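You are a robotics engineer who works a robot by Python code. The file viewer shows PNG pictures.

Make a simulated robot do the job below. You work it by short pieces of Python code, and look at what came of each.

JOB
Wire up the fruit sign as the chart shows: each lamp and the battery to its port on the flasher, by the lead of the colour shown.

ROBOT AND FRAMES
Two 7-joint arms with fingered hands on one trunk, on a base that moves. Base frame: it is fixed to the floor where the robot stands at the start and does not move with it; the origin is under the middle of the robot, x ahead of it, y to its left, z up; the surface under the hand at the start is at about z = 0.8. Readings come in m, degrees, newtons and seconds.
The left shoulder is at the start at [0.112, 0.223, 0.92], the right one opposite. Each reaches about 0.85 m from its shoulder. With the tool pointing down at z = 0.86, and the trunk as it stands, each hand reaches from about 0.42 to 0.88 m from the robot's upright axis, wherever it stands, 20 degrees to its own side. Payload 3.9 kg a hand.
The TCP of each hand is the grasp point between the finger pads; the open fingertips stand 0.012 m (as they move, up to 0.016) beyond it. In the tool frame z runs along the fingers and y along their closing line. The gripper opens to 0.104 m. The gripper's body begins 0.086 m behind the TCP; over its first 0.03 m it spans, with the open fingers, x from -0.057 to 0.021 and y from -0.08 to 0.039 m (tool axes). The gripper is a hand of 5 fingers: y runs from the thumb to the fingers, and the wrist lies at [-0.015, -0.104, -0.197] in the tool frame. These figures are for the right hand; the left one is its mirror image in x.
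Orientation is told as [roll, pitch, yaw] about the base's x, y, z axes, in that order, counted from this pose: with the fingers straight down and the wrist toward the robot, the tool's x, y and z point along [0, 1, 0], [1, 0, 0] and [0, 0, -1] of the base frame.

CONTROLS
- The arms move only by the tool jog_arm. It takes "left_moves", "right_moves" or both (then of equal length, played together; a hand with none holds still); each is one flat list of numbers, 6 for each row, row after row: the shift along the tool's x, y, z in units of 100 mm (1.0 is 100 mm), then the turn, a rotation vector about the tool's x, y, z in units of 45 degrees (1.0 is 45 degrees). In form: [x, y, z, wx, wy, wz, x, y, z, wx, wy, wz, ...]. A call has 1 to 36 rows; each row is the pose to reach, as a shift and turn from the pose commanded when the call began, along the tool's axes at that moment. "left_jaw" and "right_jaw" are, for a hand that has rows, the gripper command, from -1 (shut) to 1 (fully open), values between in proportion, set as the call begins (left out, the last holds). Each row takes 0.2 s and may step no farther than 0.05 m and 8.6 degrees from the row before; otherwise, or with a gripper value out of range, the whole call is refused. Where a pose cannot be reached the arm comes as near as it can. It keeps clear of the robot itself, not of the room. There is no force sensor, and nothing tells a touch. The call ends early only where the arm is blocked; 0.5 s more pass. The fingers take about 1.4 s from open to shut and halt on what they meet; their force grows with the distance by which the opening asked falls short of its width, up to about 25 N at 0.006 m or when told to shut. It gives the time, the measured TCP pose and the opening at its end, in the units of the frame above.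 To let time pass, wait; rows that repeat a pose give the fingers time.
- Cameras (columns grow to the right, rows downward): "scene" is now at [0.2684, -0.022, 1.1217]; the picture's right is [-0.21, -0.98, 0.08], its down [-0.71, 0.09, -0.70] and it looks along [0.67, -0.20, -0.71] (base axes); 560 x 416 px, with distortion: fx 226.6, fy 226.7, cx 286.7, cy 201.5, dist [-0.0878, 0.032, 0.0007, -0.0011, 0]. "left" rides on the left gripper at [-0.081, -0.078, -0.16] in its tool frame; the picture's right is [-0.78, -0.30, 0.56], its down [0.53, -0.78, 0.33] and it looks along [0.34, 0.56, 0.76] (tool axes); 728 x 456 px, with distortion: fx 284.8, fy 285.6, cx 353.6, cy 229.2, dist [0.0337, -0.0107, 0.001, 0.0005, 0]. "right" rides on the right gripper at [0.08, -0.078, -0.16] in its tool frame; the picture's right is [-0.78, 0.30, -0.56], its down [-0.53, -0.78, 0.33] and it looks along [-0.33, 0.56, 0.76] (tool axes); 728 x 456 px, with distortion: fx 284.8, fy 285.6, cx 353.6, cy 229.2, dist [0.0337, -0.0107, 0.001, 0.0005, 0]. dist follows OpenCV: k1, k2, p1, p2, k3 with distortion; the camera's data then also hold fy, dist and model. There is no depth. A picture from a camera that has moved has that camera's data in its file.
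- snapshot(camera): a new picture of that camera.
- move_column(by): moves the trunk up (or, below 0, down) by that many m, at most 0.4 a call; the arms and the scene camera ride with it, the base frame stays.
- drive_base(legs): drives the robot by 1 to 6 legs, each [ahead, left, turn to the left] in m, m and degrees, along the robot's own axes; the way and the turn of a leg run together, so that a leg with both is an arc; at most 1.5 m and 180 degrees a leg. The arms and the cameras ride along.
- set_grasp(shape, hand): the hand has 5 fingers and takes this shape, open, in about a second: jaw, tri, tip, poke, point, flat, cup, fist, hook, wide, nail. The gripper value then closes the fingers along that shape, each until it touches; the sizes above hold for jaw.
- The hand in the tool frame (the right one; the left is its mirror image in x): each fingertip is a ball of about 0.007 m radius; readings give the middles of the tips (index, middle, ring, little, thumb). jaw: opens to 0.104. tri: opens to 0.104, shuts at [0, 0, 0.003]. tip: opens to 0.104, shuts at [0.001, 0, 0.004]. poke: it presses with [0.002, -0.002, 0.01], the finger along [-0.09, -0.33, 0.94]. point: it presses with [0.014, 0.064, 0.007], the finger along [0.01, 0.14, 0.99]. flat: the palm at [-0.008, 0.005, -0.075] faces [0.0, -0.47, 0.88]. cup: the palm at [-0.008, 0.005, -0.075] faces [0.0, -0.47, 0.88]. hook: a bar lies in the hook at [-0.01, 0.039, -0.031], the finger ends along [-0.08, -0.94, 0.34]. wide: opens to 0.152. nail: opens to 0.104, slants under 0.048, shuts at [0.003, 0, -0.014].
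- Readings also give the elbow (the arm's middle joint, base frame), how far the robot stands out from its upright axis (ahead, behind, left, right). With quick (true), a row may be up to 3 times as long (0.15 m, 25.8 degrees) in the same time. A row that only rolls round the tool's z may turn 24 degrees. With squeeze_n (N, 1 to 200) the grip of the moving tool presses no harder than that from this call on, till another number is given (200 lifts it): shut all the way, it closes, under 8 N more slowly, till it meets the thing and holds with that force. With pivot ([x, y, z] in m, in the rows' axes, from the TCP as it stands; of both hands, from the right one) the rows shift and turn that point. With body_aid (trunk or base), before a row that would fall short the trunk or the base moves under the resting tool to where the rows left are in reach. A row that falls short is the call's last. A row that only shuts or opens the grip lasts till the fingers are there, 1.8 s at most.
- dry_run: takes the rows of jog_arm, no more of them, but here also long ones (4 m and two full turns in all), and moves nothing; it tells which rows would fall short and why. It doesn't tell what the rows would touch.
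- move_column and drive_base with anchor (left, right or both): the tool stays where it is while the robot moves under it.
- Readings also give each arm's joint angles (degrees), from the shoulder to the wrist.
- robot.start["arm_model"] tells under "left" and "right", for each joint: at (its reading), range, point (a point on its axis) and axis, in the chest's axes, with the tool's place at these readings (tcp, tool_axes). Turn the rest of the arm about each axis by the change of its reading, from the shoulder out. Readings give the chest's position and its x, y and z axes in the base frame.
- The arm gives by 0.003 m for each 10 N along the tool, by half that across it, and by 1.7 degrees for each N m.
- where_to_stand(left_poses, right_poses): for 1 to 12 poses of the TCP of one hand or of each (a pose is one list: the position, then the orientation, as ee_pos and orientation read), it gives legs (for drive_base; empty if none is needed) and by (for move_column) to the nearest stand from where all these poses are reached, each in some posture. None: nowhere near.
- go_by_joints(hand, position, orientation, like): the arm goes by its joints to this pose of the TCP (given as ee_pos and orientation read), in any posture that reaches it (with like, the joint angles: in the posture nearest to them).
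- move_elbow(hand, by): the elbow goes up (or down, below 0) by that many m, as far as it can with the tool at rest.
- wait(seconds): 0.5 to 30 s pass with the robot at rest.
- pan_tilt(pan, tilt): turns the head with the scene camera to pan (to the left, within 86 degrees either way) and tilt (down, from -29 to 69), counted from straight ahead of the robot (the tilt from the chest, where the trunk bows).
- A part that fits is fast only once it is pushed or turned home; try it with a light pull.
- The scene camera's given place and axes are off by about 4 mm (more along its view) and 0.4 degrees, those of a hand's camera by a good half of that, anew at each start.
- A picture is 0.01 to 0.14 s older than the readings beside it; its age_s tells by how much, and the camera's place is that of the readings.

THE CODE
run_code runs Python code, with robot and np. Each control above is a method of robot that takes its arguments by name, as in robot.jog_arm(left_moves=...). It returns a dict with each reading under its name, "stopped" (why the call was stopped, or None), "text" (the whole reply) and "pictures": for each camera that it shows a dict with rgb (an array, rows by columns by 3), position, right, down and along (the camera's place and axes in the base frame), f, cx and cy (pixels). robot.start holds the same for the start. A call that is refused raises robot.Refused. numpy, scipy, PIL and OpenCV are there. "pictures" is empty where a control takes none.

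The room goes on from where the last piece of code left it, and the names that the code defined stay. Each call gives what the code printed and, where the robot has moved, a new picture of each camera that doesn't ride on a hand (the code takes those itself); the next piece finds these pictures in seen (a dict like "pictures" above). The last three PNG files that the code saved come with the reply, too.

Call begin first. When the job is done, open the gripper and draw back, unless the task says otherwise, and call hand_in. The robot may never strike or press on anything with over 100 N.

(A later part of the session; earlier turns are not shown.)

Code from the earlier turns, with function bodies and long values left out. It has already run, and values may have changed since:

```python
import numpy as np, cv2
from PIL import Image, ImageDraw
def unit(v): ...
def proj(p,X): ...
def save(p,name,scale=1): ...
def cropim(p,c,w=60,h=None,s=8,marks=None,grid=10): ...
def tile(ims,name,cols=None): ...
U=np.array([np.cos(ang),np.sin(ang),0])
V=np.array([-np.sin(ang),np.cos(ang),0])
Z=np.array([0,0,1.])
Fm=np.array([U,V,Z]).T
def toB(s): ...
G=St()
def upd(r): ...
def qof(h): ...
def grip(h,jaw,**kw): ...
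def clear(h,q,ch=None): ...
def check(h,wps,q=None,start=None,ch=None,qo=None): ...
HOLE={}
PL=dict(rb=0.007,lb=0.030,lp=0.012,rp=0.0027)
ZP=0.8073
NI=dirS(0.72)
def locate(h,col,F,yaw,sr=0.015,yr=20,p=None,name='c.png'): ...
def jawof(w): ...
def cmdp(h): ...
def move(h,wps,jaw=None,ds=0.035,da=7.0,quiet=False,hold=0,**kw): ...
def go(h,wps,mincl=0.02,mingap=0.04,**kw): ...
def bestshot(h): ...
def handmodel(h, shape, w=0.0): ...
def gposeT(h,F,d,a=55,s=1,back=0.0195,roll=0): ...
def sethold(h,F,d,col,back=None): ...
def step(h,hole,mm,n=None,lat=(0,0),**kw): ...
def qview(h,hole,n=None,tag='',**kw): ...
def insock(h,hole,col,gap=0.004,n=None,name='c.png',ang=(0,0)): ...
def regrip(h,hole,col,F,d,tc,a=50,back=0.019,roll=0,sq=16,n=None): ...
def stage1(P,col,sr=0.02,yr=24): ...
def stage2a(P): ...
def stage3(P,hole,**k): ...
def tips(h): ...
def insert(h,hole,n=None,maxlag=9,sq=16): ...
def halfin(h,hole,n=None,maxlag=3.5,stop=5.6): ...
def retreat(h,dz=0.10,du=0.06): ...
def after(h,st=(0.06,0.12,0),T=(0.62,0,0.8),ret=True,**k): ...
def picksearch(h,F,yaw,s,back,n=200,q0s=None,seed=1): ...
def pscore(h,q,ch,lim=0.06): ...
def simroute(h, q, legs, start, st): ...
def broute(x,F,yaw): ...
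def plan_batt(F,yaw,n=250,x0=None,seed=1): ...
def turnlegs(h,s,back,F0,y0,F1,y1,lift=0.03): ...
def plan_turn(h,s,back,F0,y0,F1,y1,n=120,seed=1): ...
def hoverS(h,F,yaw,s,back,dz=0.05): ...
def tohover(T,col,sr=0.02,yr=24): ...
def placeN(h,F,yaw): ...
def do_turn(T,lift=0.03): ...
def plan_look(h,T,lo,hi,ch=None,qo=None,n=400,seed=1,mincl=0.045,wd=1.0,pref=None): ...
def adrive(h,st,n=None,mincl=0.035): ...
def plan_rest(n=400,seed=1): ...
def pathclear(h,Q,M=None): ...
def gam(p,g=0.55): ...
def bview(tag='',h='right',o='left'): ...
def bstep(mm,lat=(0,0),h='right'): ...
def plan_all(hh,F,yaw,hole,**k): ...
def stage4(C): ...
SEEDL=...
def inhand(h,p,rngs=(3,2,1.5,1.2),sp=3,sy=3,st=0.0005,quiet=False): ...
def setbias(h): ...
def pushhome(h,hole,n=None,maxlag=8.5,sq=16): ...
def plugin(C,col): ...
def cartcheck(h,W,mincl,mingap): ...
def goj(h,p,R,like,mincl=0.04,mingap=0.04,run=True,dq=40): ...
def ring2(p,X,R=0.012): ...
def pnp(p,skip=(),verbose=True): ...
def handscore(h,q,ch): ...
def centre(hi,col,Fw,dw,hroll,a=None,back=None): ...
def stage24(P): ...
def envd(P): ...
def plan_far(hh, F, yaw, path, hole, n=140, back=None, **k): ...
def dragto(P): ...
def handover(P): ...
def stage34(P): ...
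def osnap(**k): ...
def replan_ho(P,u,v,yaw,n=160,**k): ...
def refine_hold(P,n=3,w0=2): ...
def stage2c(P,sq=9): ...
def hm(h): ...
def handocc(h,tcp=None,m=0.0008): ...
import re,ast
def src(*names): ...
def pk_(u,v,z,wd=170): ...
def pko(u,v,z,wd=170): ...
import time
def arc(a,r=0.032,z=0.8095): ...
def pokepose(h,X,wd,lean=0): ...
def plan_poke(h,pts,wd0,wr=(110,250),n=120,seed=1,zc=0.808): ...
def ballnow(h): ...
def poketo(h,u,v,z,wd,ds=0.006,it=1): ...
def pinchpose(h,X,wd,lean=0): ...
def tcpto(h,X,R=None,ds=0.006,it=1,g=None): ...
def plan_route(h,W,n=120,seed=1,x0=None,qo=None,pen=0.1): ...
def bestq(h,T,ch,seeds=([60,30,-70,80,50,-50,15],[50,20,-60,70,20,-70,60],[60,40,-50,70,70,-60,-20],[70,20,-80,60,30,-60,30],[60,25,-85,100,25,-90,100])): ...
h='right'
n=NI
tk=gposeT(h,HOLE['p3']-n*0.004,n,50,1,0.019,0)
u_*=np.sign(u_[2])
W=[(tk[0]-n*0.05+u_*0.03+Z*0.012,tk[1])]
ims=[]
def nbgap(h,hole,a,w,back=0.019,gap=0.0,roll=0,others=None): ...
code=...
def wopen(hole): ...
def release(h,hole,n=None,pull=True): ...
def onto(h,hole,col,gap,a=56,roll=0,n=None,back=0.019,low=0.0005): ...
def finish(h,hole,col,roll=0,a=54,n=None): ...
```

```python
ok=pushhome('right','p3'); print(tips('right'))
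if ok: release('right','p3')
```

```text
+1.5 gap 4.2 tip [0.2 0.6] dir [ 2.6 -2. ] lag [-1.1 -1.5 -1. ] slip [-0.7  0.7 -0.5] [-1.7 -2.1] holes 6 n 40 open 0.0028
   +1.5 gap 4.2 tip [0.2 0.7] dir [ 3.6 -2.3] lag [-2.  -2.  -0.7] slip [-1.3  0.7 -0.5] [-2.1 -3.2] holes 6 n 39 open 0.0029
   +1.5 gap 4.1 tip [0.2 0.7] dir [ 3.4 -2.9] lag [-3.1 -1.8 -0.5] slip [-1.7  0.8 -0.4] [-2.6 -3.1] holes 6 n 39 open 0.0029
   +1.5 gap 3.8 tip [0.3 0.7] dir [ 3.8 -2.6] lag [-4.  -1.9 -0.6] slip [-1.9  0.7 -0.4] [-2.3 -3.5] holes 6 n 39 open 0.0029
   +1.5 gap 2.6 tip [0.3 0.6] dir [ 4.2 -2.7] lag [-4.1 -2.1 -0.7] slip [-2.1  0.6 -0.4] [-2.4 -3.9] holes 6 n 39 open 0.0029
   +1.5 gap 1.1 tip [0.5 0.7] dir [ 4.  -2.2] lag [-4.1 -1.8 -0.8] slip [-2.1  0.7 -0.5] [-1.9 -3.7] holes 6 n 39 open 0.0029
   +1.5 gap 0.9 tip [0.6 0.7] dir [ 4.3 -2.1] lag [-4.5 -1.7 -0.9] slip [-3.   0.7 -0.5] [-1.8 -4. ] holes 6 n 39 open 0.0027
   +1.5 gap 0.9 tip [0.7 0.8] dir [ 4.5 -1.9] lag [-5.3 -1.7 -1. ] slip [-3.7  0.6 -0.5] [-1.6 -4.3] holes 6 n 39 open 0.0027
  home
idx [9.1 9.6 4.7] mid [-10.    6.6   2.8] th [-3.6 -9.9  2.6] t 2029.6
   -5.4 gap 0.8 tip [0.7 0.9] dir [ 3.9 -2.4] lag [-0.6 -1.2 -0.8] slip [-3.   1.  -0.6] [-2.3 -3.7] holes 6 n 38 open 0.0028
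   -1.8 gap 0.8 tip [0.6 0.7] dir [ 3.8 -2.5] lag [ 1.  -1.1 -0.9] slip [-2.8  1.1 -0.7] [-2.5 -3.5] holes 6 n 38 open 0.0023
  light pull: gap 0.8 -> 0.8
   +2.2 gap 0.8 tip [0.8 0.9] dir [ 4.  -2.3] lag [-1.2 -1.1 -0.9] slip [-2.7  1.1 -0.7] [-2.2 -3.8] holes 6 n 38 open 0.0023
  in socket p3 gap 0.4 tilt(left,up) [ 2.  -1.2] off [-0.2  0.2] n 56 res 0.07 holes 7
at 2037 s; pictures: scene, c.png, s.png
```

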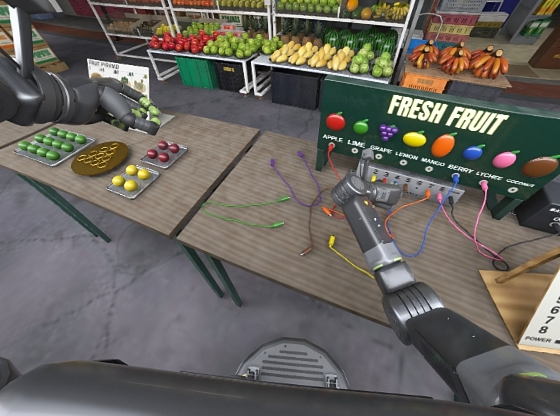

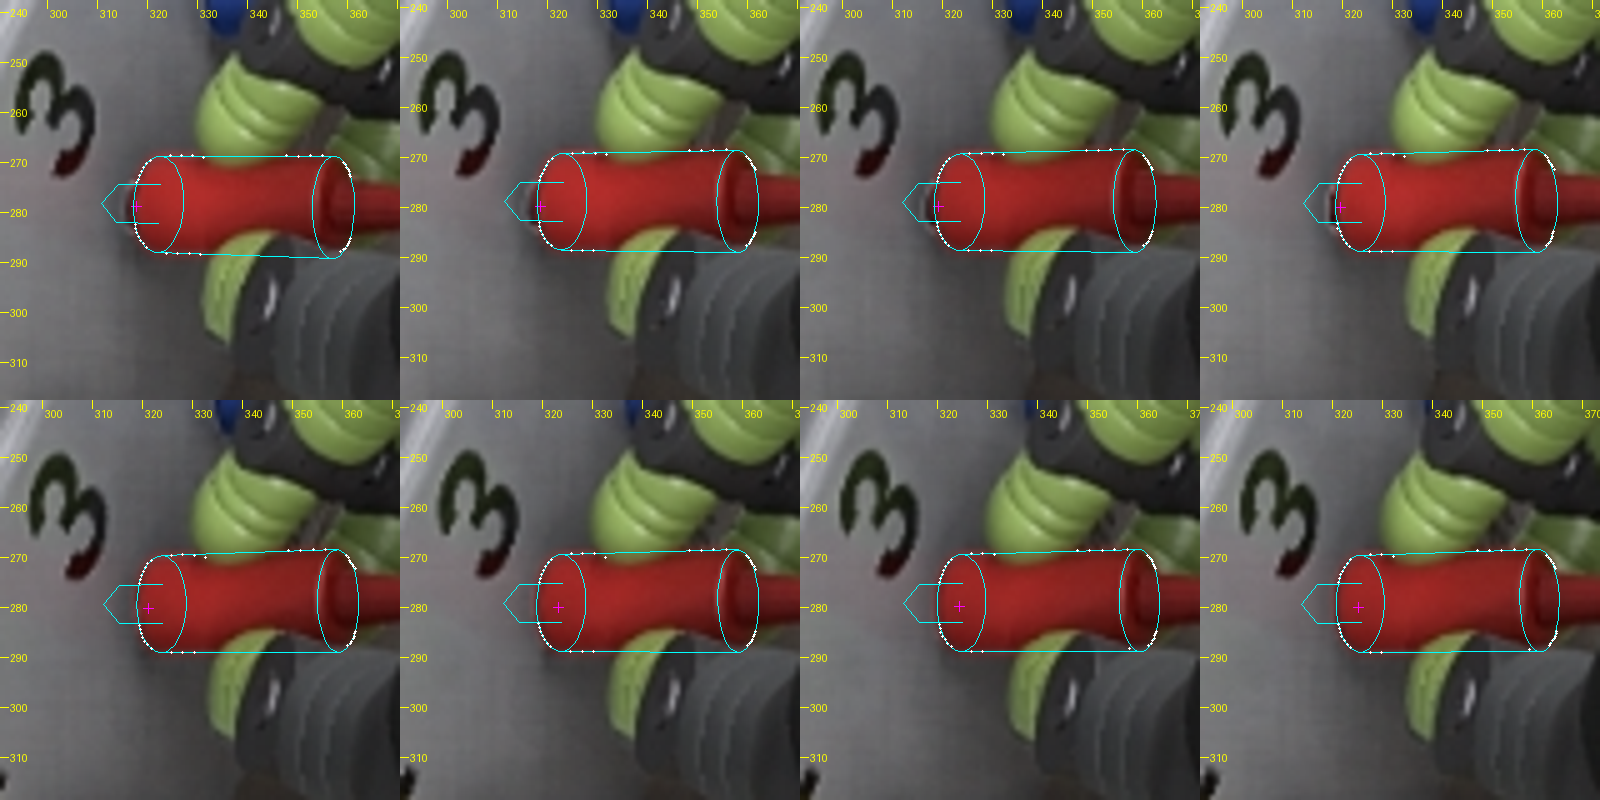

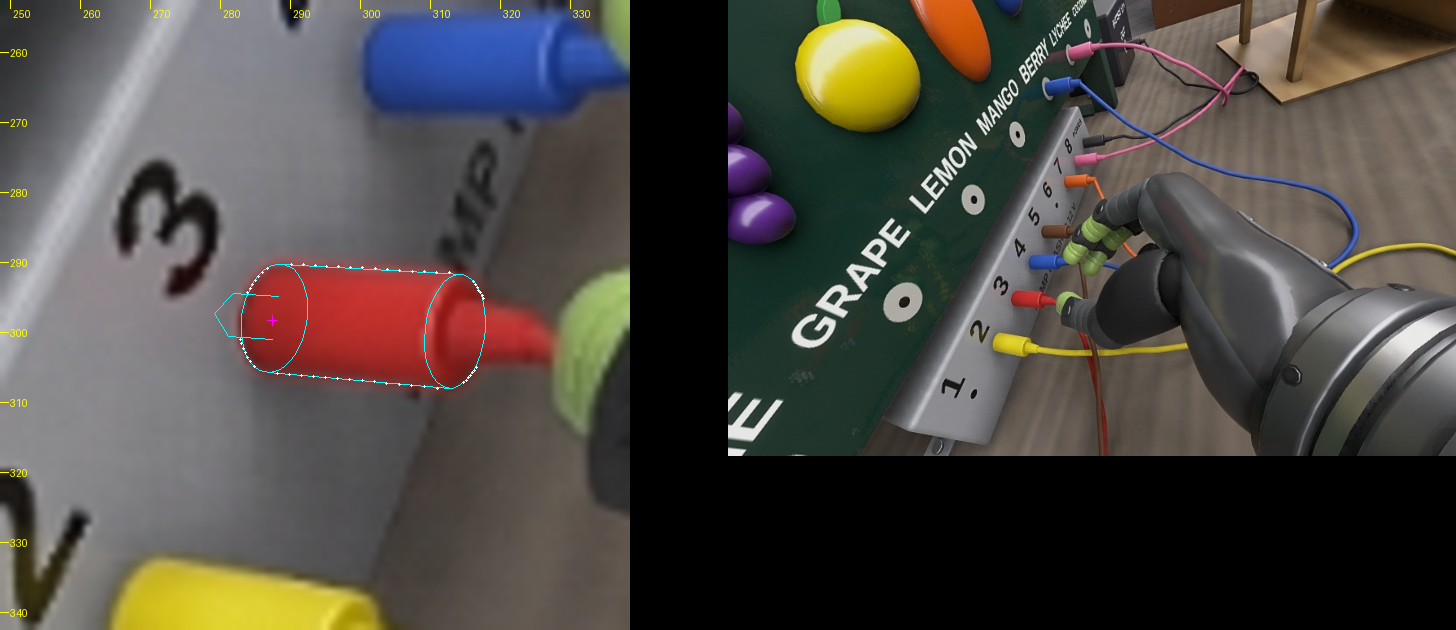

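```python
pc,Rc=cmdp('right'); go('right',(pc+V*0.038,Rc),ds=0.012,quiet=True)
onto('right','p2','yellow',0.0016)
ok=pushhome('right','p2'); print(tips('right'))
if ok: release('right','p2')
```

```text
in socket p2 gap 1.6 tilt(left,up) [0.7 0.6] off [-0.2  0.2] n 56 res 0.07 holes 7
  onto err [ 36.6  -0.4 -15.6]
  in socket p2 gap 1.6 tilt(left,up) [ 0.7 -0.9] off [-0.2  0.1] n 40 res 0.04 holes 7
  onto err [13.6  1.4 -9.7]
  in socket p2 gap 1.6 tilt(left,up) [ 0.2 -0.9] off [-0.3  0.1] n 35 res 0.04 holes 7
  onto err [  2.7   0.5 -16. ]
  in socket p2 gap 1.7 tilt(left,up) [ 0.  -0.6] off [-0.1  0.2] n 54 res 0.15 holes 7
  onto err [ 1.2 -0.8 -1.1]
  in socket p2 gap 1.8 tilt(left,up) [-0.2 -1. ] off [-0.   0.3] n 56 res 0.15 holes 6
  in socket p2 gap 1.5 tilt(left,up) [1.2 0.3] off [-0.   0.2] n 40 res 0.1 holes 6
  a 55 open 0.0073 idx [ 9.2 10.1  3.7] mid [-9.3  7.8  2.7] th [  0.1 -13.    2.5] t 2046.7
   start gap 1.6 tip [0.4 0.8] dir [1.5 1.4] lag [ 0.9 -2.2 -2.1] slip [-0.1 -0.1 -0.1] [ 1.1 -0.3] holes 6 n 44 open 0.0073
   +1.5 gap 1.5 tip [0.3 0.7] dir [2.4 0. ] lag [-0.3 -2.  -1.9] slip [-0.3  0.6 -0.4] [-0.3 -1.3] holes 6 n 44 open 0.0056
   +1.5 gap 1.4 tip [0.2 0.5] dir [ 2.8 -1. ] lag [-1.6 -2.  -1.7] slip [-0.4  0.9 -0.6] [-1.3 -1.9] holes 6 n 43 open 0.0046
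   +1.5 gap 1.4 tip [0.4 0.6] dir [ 3.7 -1.2] lag [-2.7 -2.1 -1.7] slip [-0.7  1.1 -0.7] [-1.4 -2.8] holes 6 n 42 open 0.0045
  home
idx [10.3 10.   4.4] mid [-8.9  6.2  4. ] th [ -1.6 -11.5   2.4] t 2049.1
   -3.9 gap 1.3 tip [0.3 0.6] dir [ 3.5 -1.5] lag [ 0.9 -2.  -1.5] slip [-0.3  1.1 -0.7] [-1.8 -2.5] holes 6 n 42 open 0.0045
   -1.8 gap 1.3 tip [0.4 0.7] dir [ 3.9 -1.3] lag [ 2.  -1.6 -1.8] slip [ 0.4  1.6 -1. ] [-1.5 -2.8] holes 6 n 45 open 0.0038
  light pull: gap 1.3 -> 1.3
   +2.2 gap 1.1 tip [0.3 0.5] dir [ 4.6 -2.1] lag [-0.2 -2.3 -1.4] slip [ 0.6  1.4 -0.9] [-2.4 -3.5] holes 6 n 47 open 0.0026
  in socket p2 gap 1.4 tilt(left,up) [ 2.6 -1.4] off [-0.2  0.2] n 56 res 0.08 holes 7
at 2056 s; pictures: scene, c.png, s.png
```

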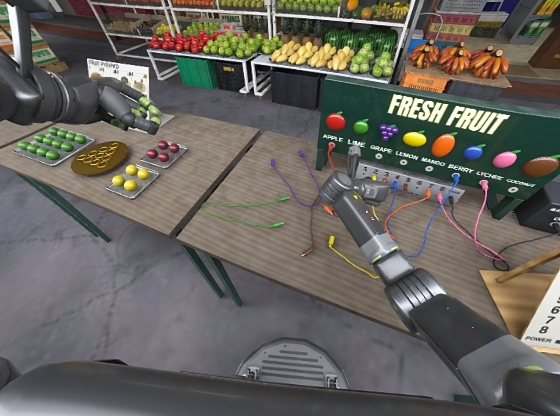

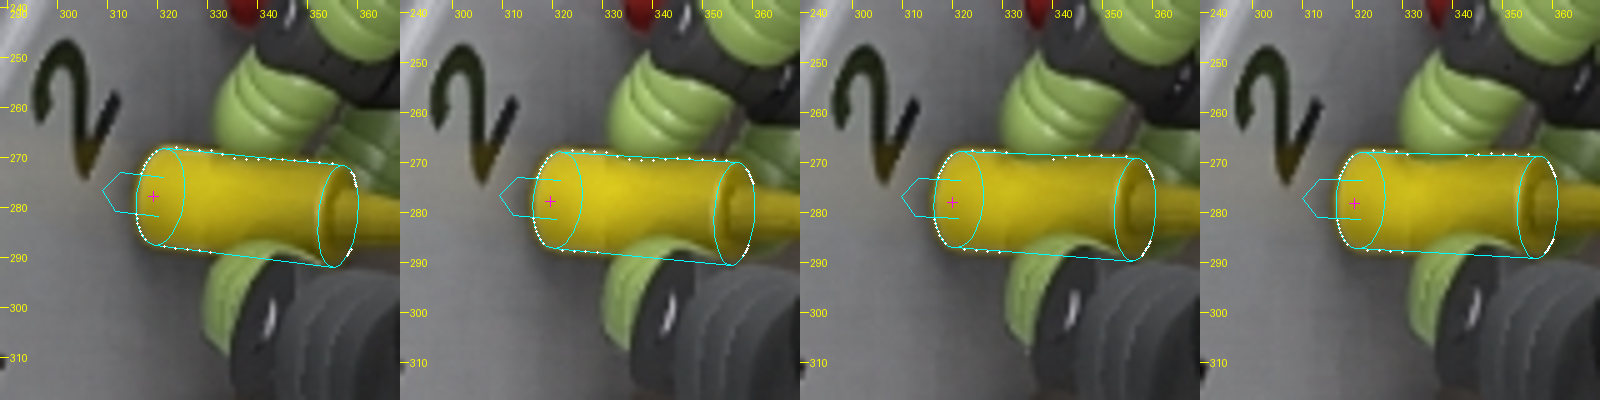

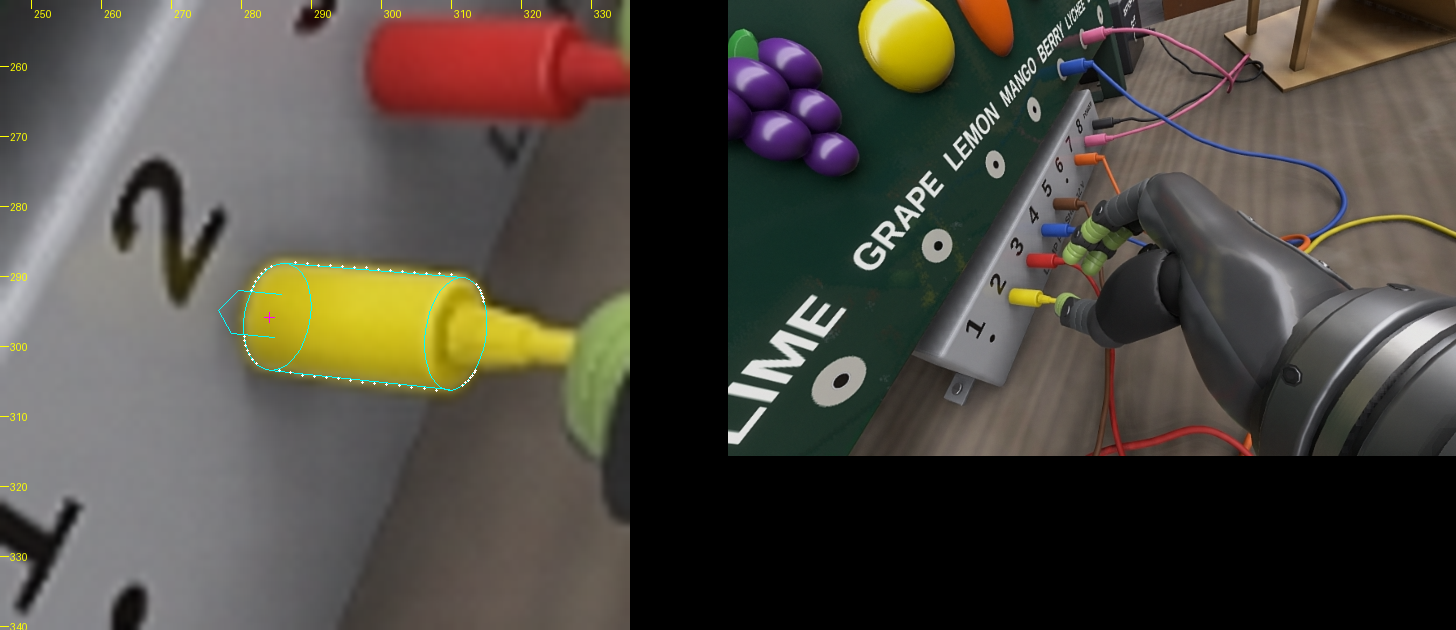

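```python
code='''
def pushhome(h,hole,n=None,maxlag=8.0,sq=16):
    n=NI if n is None else n
    grip(h,-1,squeeze_n=sq); L=G.last; x0=L['x'].copy(); ok=False; B=np.array([np.cross(Z,n),Z]).T
    for k in range(12):
        dr=np.degrees(L['dw']@B); lat=tuple(np.clip(0.18*(dr-np.clip(dr,-0.8,0.8)),-0.5,0.5))
        g=L['gap']; L=step(h,hole,1.5,n,lat); lag=G.l0-L['lag'][0]; still=g-L['gap']<0.35
        if still and ((L['gap']<0.6 and lag>3.8) or (L['gap']<1.1 and lag>6.2)): ok=True; break
        if lag>maxlag or x0[0]-L['x'][0]>0.004 or np.abs(L['tip'][1:]).max()>2.5 or np.degrees(np.abs(L['x'][3:]-x0[3:])).max()>7: print('  too much lag, slip or drift'); ok=L['gap']<0.9; break
        if clear(h,qof(h))[0]<0.008: print('  too near',clear(h,qof(h))); break
    tile(G.sims[-8:],'c.png',cols=4); print('  home' if ok else '  NOT home'); return ok
'''
open('h20.py','a').write(code); exec(code)
onto('right','p2','yellow',0.0014,a=58,low=0.0)
ok=pushhome('right','p2'); print(tips('right'))
if ok: release('right','p2')
```

```text
in socket p2 gap 1.4 tilt(left,up) [ 2.5 -1.8] off [-0.2  0.2] n 56 res 0.11 holes 7
  onto err [ 41.5   1.6 -13.7]
  in socket p2 gap 1.3 tilt(left,up) [ 2.7 -2.7] off [-0.3  0.1] n 38 res 0.06 holes 7
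  onto err [ 14.   -0.9 -10.8]
  in socket p2 gap 1.3 tilt(left,up) [ 2.3 -2. ] off [-0.4  0.2] n 35 res 0.07 holes 7
  onto err [  1.8   1.2 -14.8]
  in socket p2 gap 1.6 tilt(left,up) [ 1.6 -2.2] off [-0.2  0.3] n 56 res 0.14 holes 7
  onto err [ 1.8 -1.1  0.5]
  in socket p2 gap 1.5 tilt(left,up) [ 1.8 -1.8] off [-0.2  0.3] n 56 res 0.15 holes 7
  in socket p2 gap 1.3 tilt(left,up) [ 1.4 -2.4] off [-0.2  0.1] n 29 res 0.09 holes 7
  a 59 open 0.0045 idx [9.  7.9 4. ] mid [-8.8  9.6  4.1] th [ -0.3 -11.3   2.8] t 2064.8
   start gap 1.2 tip [-0.2 -0.5] dir [ 1.  -2.8] lag [ 1.  -1.4 -2.2] slip [0.1 0.  0. ] [-0.3  0.4] holes 7 n 36 open 0.0045
   +1.5 gap 1.4 tip [-0.  -0.2] dir [ 1.2 -3.1] lag [-0.2 -1.4 -1.4] slip [-0.5  0.   0. ] [-0.7  0.2] holes 7 n 35 open 0.0037
   +1.5 gap 1.5 tip [ 0.1 -0.1] dir [ 1.8 -3. ] lag [-1.4 -1.8 -0.9] slip [-0.7 -0.   0. ] [-0.6 -0.4] holes 7 n 35 open 0.0038
   +1.5 gap 1.4 tip [-0.  -0.2] dir [ 1.4 -2.2] lag [-2.6 -1.8 -1. ] slip [-0.9 -0.1  0. ] [ 0.1 -0. ] holes 7 n 35 open 0.0037
   +1.5 gap 0.8 tip [-0.1 -0.3] dir [ 0.6 -2.3] lag [-3.3 -1.6 -0.9] slip [-1.2  0.   0. ] [0.  0.6] holes 7 n 34 open 0.0037
   +1.5 gap 0.3 tip [-0.2 -0.4] dir [ 0.4 -3.1] lag [-4.2 -1.6 -0.3] slip [-1.3 -0.   0.1] [-0.7  0.8] holes 7 n 32 open 0.0038
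   +1.5 gap 0.2 tip [-0.1 -0.6] dir [ 0.2 -3.5] lag [-5.3 -1.4  0.1] slip [-1.5 -0.   0.1] [-1.1  1. ] holes 7 n 33 open 0.0038
  home
idx [9.  7.9 3.4] mid [-8.2  8.8  3.7] th [ -0.8 -10.7   2.6] t 2069.4
   -6.7 gap 0.2 tip [-0.2 -0.4] dir [ 0.3 -3.3] lag [ 0.6 -1.5  0.3] slip [-0.8 -0.1  0.1] [-1.   1.1] holes 7 n 35 open 0.0037
   -1.8 gap 0.3 tip [-0.1 -0.2] dir [ 0.4 -2.7] lag [ 1.9 -1.5  0.1] slip [-0.4 -0.   0. ] [-0.5  1. ] holes 7 n 34 open 0.0039
  light pull: gap 0.2 -> 0.3
   +2.2 gap 0.2 tip [-0.2 -0.3] dir [ 0.3 -2.6] lag [-0.1 -1.5 -0.1] slip [-0.6  0.   0. ] [-0.4  1. ] holes 7 n 33 open 0.0039
  in socket p2 gap 0.3 tilt(left,up) [ 0.5 -0.9] off [-0.2  0.1] n 56 res 0.06 holes 7
at 2077 s; pictures: scene, c.png, s.png
```

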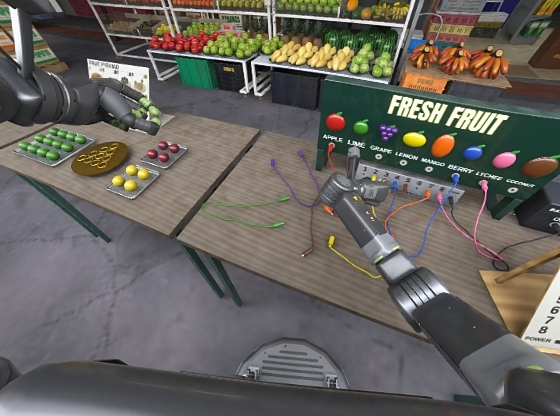

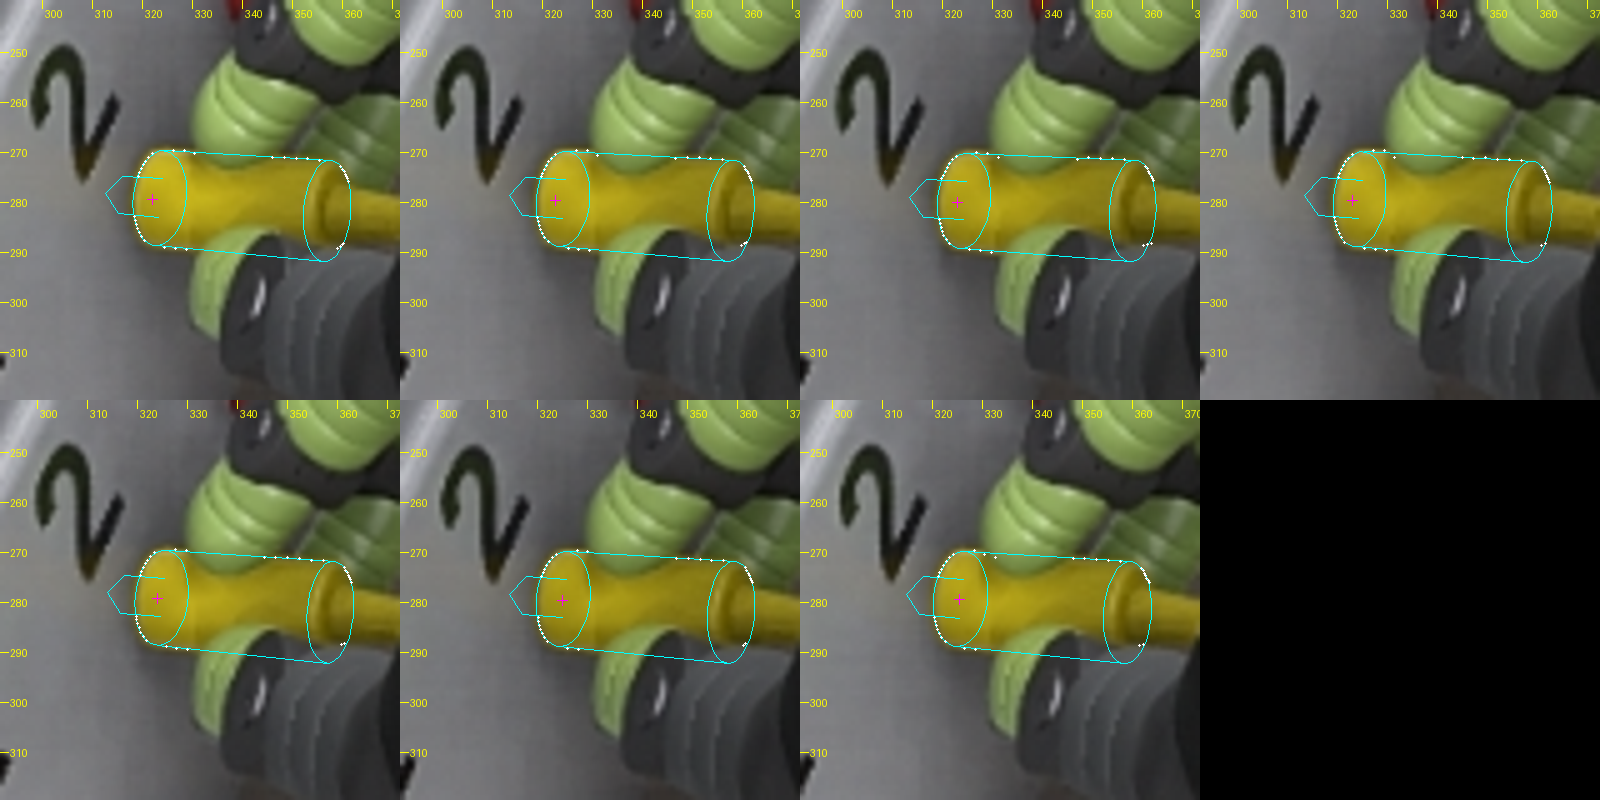

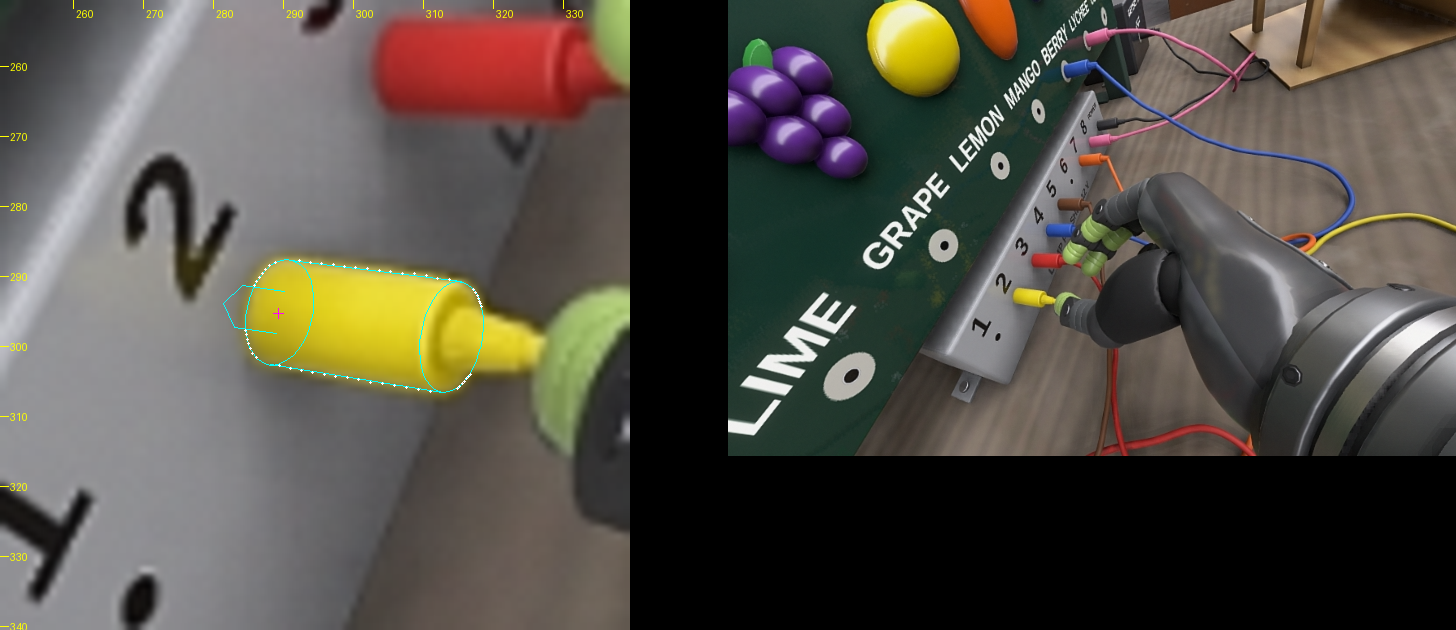

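```python
COL=dict(p1='green',p2='yellow',p3='red',p4='blue',p5='brown',p6='purple',p7='orange',p8='pink',p9='black',apple='red',lime='green',grape='purple',lemon='yellow',mango='orange',berry='blue',lychee='pink',coconut='brown',batt='black')
def audit(h,holes,cols=4,name='c.png'):
    ims=[]
    for ho in holes:
        try:
            g=insock(h,ho,COL[ho],gap=0.001,name=None)[3]; im=G.vim.resize((378,378)); ImageDraw.Draw(im).text((150,360),'%s %.1f'%(ho,g),fill=(255,255,255)); ims.append(im)
        except Exception as e: print(ho,e)
    tile(ims,name,cols=cols)
pc,Rc=cmdp('right'); go('right',[(pc-U*0.02+Z*0.01,Rc),(pc-U*0.025-V*0.13+Z*0.012,Rc)],ds=0.02)
audit('right',['p3','p4','p5','p7','p8','p9','berry','lychee']); save(G.lastp,'s.png')
```

```text
right at [ 0.7211 -0.0784  0.901 ] err [ 0.3  0.2 -0.6] 0.1 q [ 26.  22. -31.  93. -33. -95. 146.] open 0.019 t 2079.4
  in socket p3 gap 1.0 tilt(left,up) [4.2 1. ] off [-0.3  0.1] n 56 res 0.06 holes 6
  in socket p4 gap 1.1 tilt(left,up) [2.7 1.3] off [-0.2  0.1] n 56 res 0.05 holes 6
  in socket p5 gap -0.5 tilt(left,up) [-0.7  1. ] off [-0.  0.] n 56 res 0.04 holes 6
  in socket p7 gap -0.1 tilt(left,up) [ 0.  -0.9] off [-0.1  0.1] n 56 res 0.05 holes 6
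  in socket p8 gap 2.0 tilt(left,up) [ 2.2 -2. ] off [-0.2  0.2] n 56 res 0.05 holes 6
  in socket p9 gap 1.5 tilt(left,up) [ 1.9 -1.5] off [-0.2  0.3] n 56 res 0.07 holes 6
  in socket berry gap 0.3 tilt(left,up) [0.1 1.7] off [ 0.1 -0.1] n 56 res 0.09 holes 6
  in socket lychee gap 0.4 tilt(left,up) [2.3 0.3] off [0.  0.2] n 56 res 0.12 holes 6
at 2079 s; pictures: scene, c.png, s.png
```

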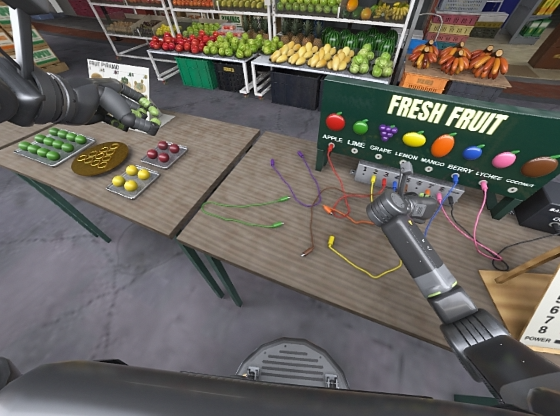

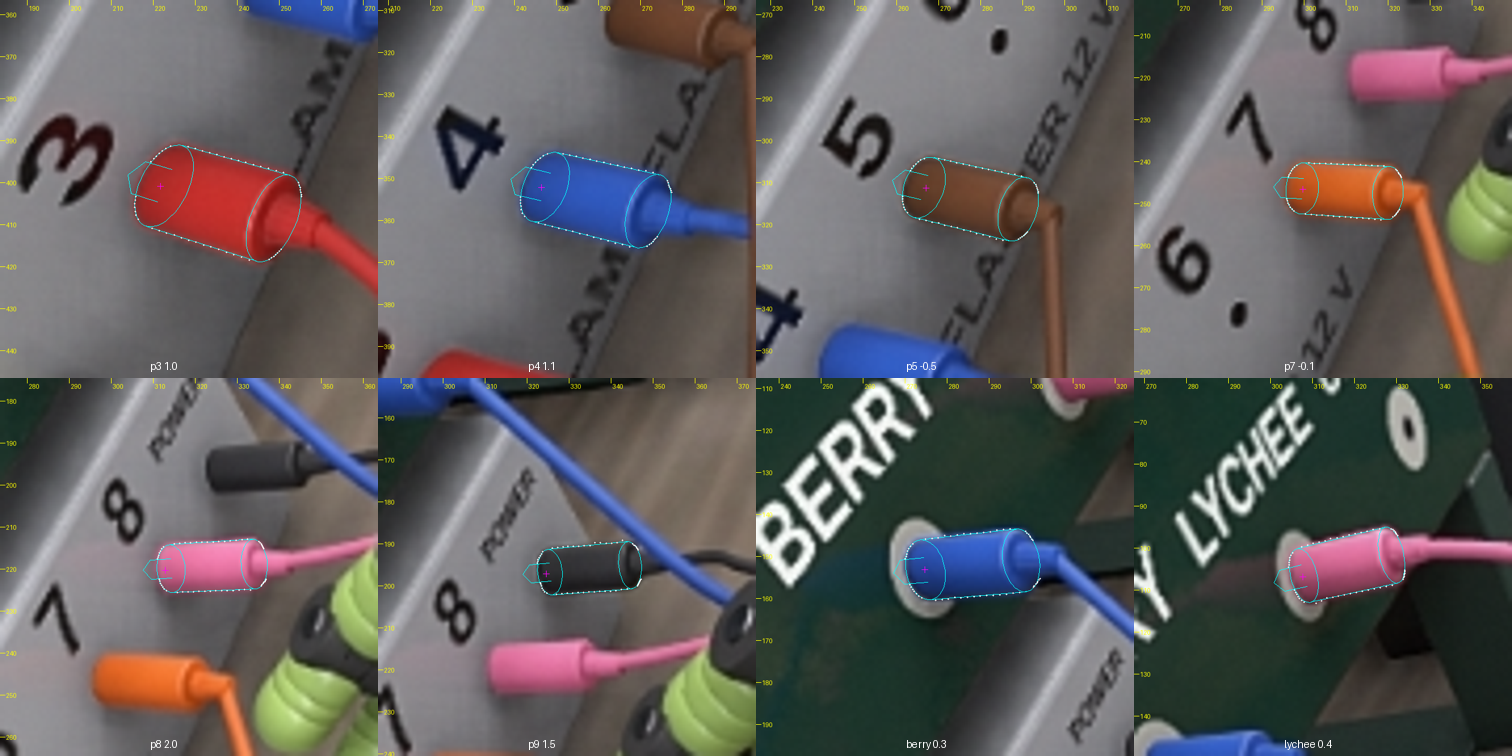

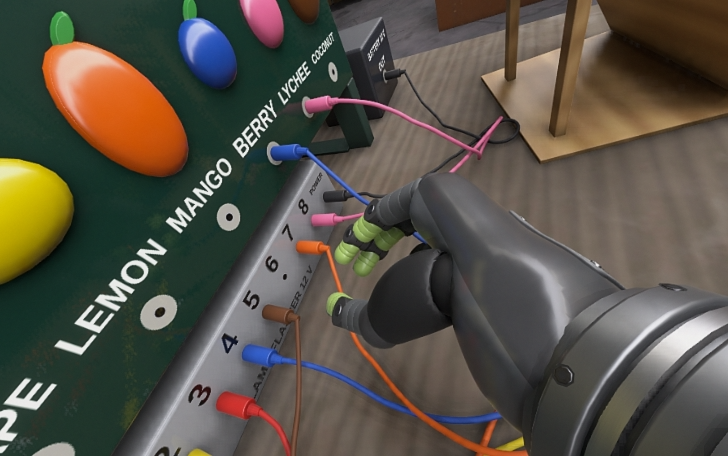

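```python
after('right',st=(0.14,0.20,0),T=(0.68,0.2,0.8),u0=0.42,u1=0.98,v0=-0.25,v1=0.58,res=0.0006)
```

```text
reach right [ 50.  73. -13. 130.  73. -82.  91.] ((0.069, 'elbow-table'), 0.381, 6) elbow off 0.051
    at [ 0.565 -0.053  1.201] [ 48.  69.  -9. 131.  71. -86.  90.] t 2086.6
  sweep (0.146, 'right tip')
base [ 0.143  0.2   -1.   ] t 2089.7
at 2091 s; pictures: scene, o.png
```

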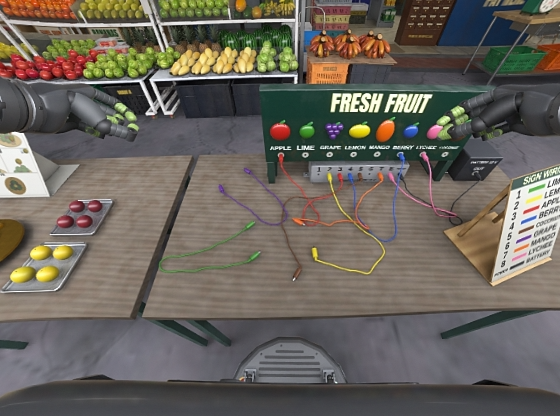

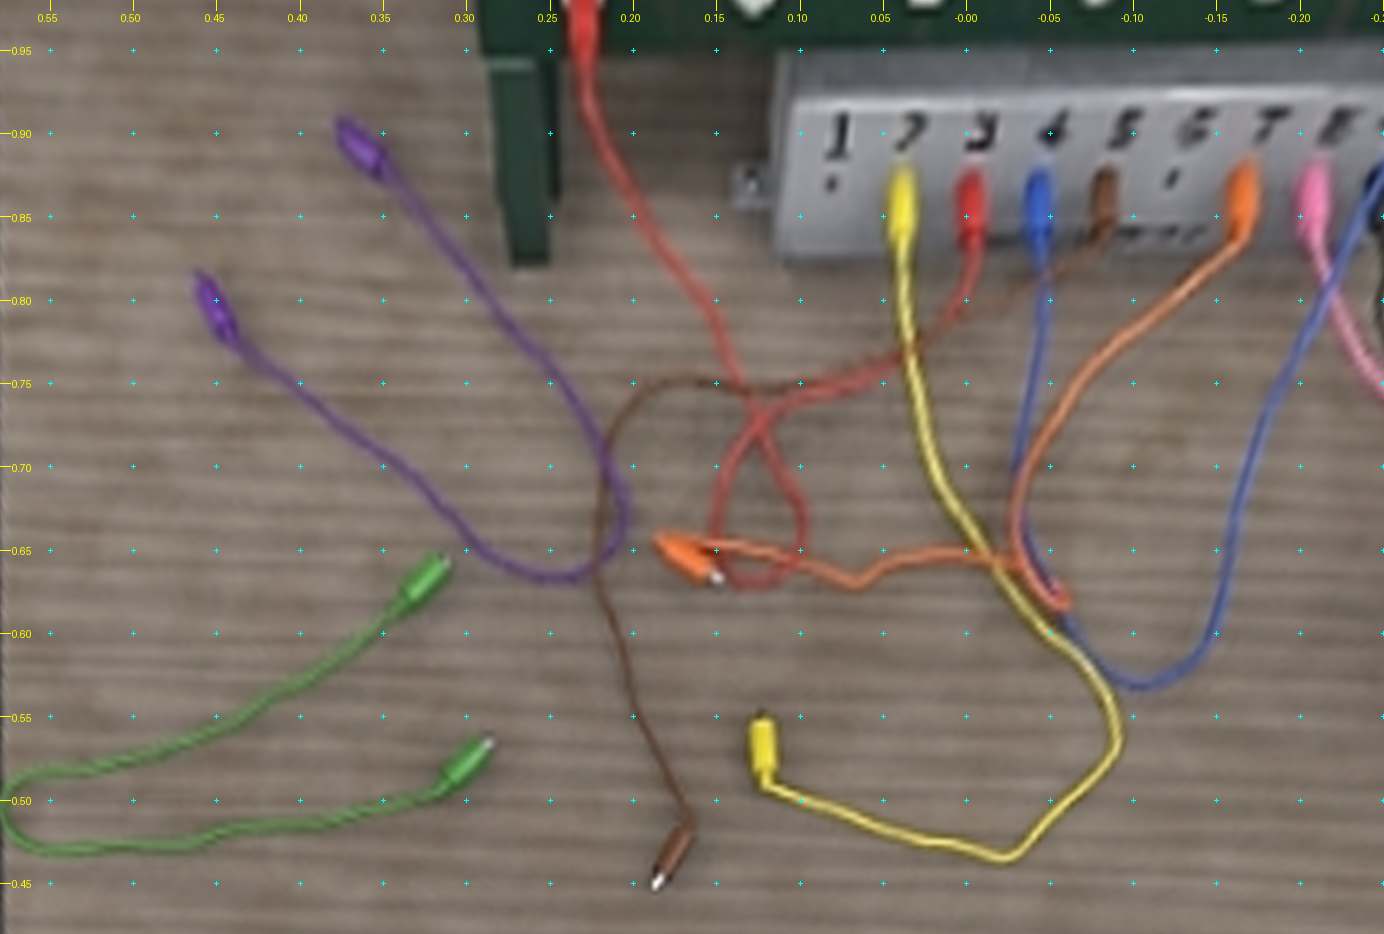

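```python
t=time.time()
P=plan_far('left',toB([0.905,0.372,ZP]),35,[(0.83,0.385,0.90,42),(0.68,0.31,1.0,60),(0.59,0.15,0.98,80),(0.57,0.0,0.90,85)],'p6',seeds=SEEDL,zr=(0.885,0.91))
print(time.time()-t)
```

```text
handover stand [  0.024   0.075 -12.662] at [0.568 0.    0.89 ] yaw 85 hroll 28 score 0.97
     left [ 66.  19. -83.  87.  28. -78.  79.] (0.109, 'palm-table')
     left [ 62.  18. -85.  81.  25. -72.  81.] (0.059, 'palm-table')
     left [ 65.  19. -83.  86.  28. -77.  80.] (0.099, 'palm-table')
     left [ 73.  13. -75.  66.  60. -86.  58.] (0.13, 'palm-table')
     right [ 41.  40. -61.  91. -14.   6. 111.] (0.088, 'wrist-easel')
     right [ 40.  28. -60.  82. -16.   6. 107.] (0.076, 'flange-table')
carry: stand [0.088 0.091 2.589] roll 0 mid [ 0.627 -0.041  0.893] 34 score 0.9
     right [ 28.   7. -40.  91. -21. -52. 117.] (0.108, 'palm-table')
     right [  8.  23. -29. 116. -25. -61. 123.] (0.108, 'palm-table')
     right [ 27.   2. -24.  79. -50. -73. 141.] (0.079, 'fore-table')
     right [ 43.  -2. -23.  49. -51. -63. 152.] (0.059, 'palm-table')
pick stand [  0.142   0.172 -38.525] score 0.82 [ 55.  65. -75.  38. 136. -45. -71.]
    go [ 59.  70. -77.  46. 132. -45. -64.] 1.15 (0.069, 'palm-sign') [0.57 0.5  1.14]
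    go [ 61.  91. -82.  82. 117. -33. -36.] 1.22 (0.078, 'palm-sign') [0.51 0.58 1.21]
    go [ 62. 108. -71. 131.  63. -47.  46.] 0.86 (0.086, 'palm-sign') [0.44 0.62 1.26]
    drive [ 71.  58. -62.  81.  76. -60.   2.] 1.31 (0.086, 'palm-sign') [0.33 0.51 1.15]
    go [ 71.  46. -69. 107.  44. -80.  60.] 1.8 (0.165, 'palm-sign') [0.37 0.45 1.12]
    go [ 72.  12. -72.  66.  58. -88.  57.] 1.83 (0.171, 'palm-sign') [0.41 0.27 1.1 ]
24.000582933425903
at 2091 s; pictures: none, as the robot has not moved
```

```python
stage1(P,'purple',0.02,24); print(clear('left',qof('left')),clear('right',qof('right')))
```

```text
sweep (0.135, 'left elbow-table')
base [  0.138   0.178 -38.5  ] t 2093.4
  reach left [ 48. 108. -80. 113. 107. -20. -24.] ((0.0929, 'sign'), 0.491, 13) elbow off 0.002
    at [0.682 0.372 0.906] [ 49. 108. -81. 113. 108. -21. -25.] t 2098.6
left at [0.9081 0.3732 0.8423] err [ 1.6  0.8 -1.5] 0.3 q [ 58.  66. -73.  38. 127. -50. -64.] open 0.0271 t 2101.7
Traceback (most recent call last):
  File "code264", line 1, in <module>
    stage1(P,'purple',0.02,24); print(clear('left',qof('left')),clear('right',qof('right')))
    ~~~~~~^^^^^^^^^^^^^^^^^^^^
KeyError: 'purple'
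at 2102 s; pictures: scene
```

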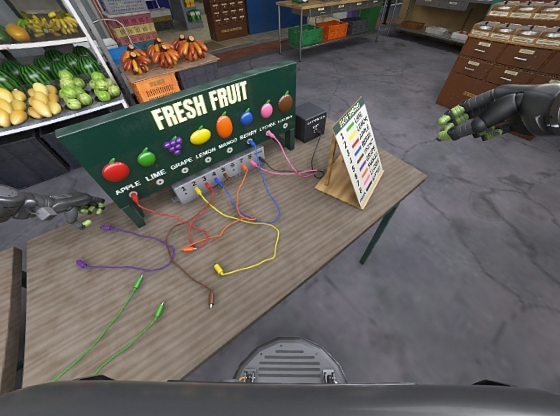

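```python
src('likeness'); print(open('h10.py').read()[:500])
p=bestshot('left'); c=proj(p,toB([0.895,0.365,ZP])); tile([cropim(p,c,100,100,5),Image.fromarray(p['rgb'])],'c.png'); print(c,p['rgb'][int(c[1])-3:int(c[1])+4,int(c[0])-3:int(c[0])+4].reshape(-1,3).mean(0))
```

```text
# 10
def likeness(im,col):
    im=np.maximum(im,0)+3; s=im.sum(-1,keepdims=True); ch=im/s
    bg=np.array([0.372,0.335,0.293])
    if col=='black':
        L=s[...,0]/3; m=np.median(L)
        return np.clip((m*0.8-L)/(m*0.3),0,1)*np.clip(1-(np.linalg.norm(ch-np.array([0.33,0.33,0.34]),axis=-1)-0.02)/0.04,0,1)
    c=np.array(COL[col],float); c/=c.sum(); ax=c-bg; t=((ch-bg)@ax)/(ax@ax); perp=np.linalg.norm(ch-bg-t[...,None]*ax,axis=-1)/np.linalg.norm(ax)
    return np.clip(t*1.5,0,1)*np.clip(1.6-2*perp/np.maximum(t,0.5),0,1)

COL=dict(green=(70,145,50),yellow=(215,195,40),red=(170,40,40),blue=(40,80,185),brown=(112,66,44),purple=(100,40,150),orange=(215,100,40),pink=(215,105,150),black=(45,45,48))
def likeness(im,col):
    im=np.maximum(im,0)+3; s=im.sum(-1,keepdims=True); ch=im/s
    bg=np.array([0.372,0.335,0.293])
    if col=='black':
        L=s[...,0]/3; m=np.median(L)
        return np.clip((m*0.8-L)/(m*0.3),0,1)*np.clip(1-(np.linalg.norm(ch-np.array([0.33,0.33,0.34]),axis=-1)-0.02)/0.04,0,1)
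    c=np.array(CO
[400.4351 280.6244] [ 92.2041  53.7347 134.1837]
at 2102 s; pictures: c.png
```

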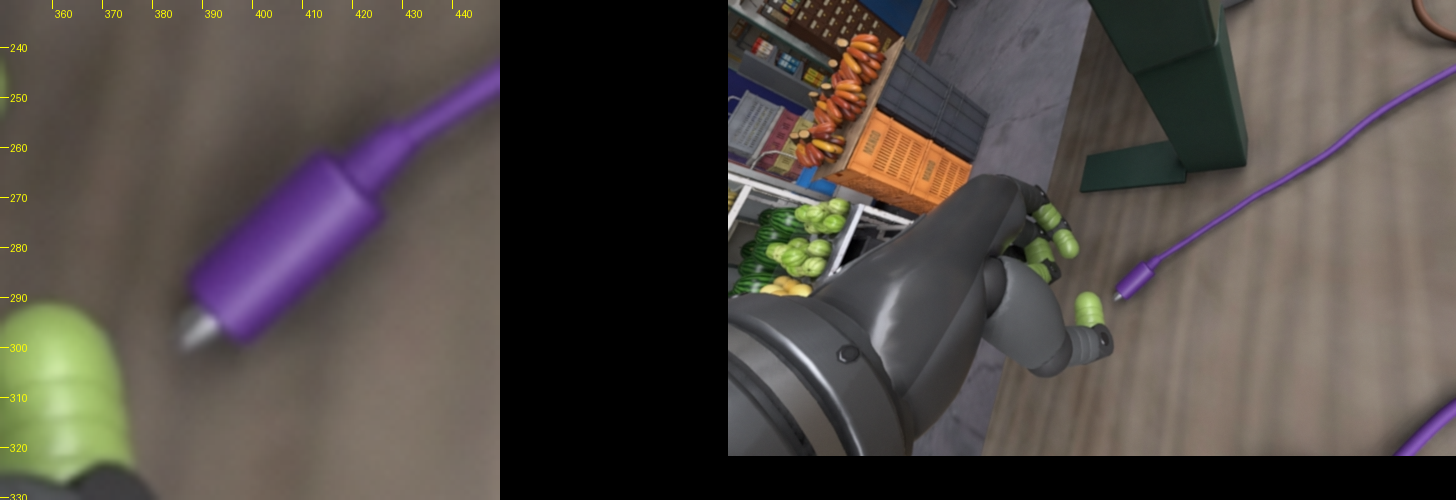

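```python
HCOL=dict(COL)
COL=dict(green=(70,145,50),yellow=(215,195,40),red=(170,40,40),blue=(40,80,185),brown=(112,66,44),purple=(100,40,150),orange=(215,100,40),pink=(215,105,150),black=(45,45,48))
def audit(h,holes,cols=4,name='c.png'):
    ims=[]
    for ho in holes:
        try:
            g=insock(h,ho,HCOL[ho],gap=0.001,name=None)[3]; im=G.vim.resize((378,378)); ImageDraw.Draw(im).text((150,360),'%s %.1f'%(ho,g),fill=(255,255,255)); ims.append(im)
        except Exception as e: print(ho,e)
    tile(ims,name,cols=cols)
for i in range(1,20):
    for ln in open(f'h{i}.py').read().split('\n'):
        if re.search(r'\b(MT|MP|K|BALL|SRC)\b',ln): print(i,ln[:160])
P['F'],P['yaw']=locate('left','purple',toB([0.905,0.372,ZP]),45,0.02,24)
```

```text
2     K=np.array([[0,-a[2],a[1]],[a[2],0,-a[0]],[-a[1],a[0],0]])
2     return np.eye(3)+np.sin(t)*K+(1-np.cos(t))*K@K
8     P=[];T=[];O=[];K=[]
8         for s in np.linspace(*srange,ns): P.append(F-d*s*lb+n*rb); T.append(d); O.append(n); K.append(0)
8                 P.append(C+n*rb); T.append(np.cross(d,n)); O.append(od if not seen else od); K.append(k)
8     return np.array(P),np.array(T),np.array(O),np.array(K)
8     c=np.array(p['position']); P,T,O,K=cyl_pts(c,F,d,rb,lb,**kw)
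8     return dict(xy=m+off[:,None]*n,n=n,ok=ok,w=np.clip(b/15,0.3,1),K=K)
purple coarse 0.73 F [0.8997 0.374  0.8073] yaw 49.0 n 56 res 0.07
at 2102 s; pictures: c.png
```

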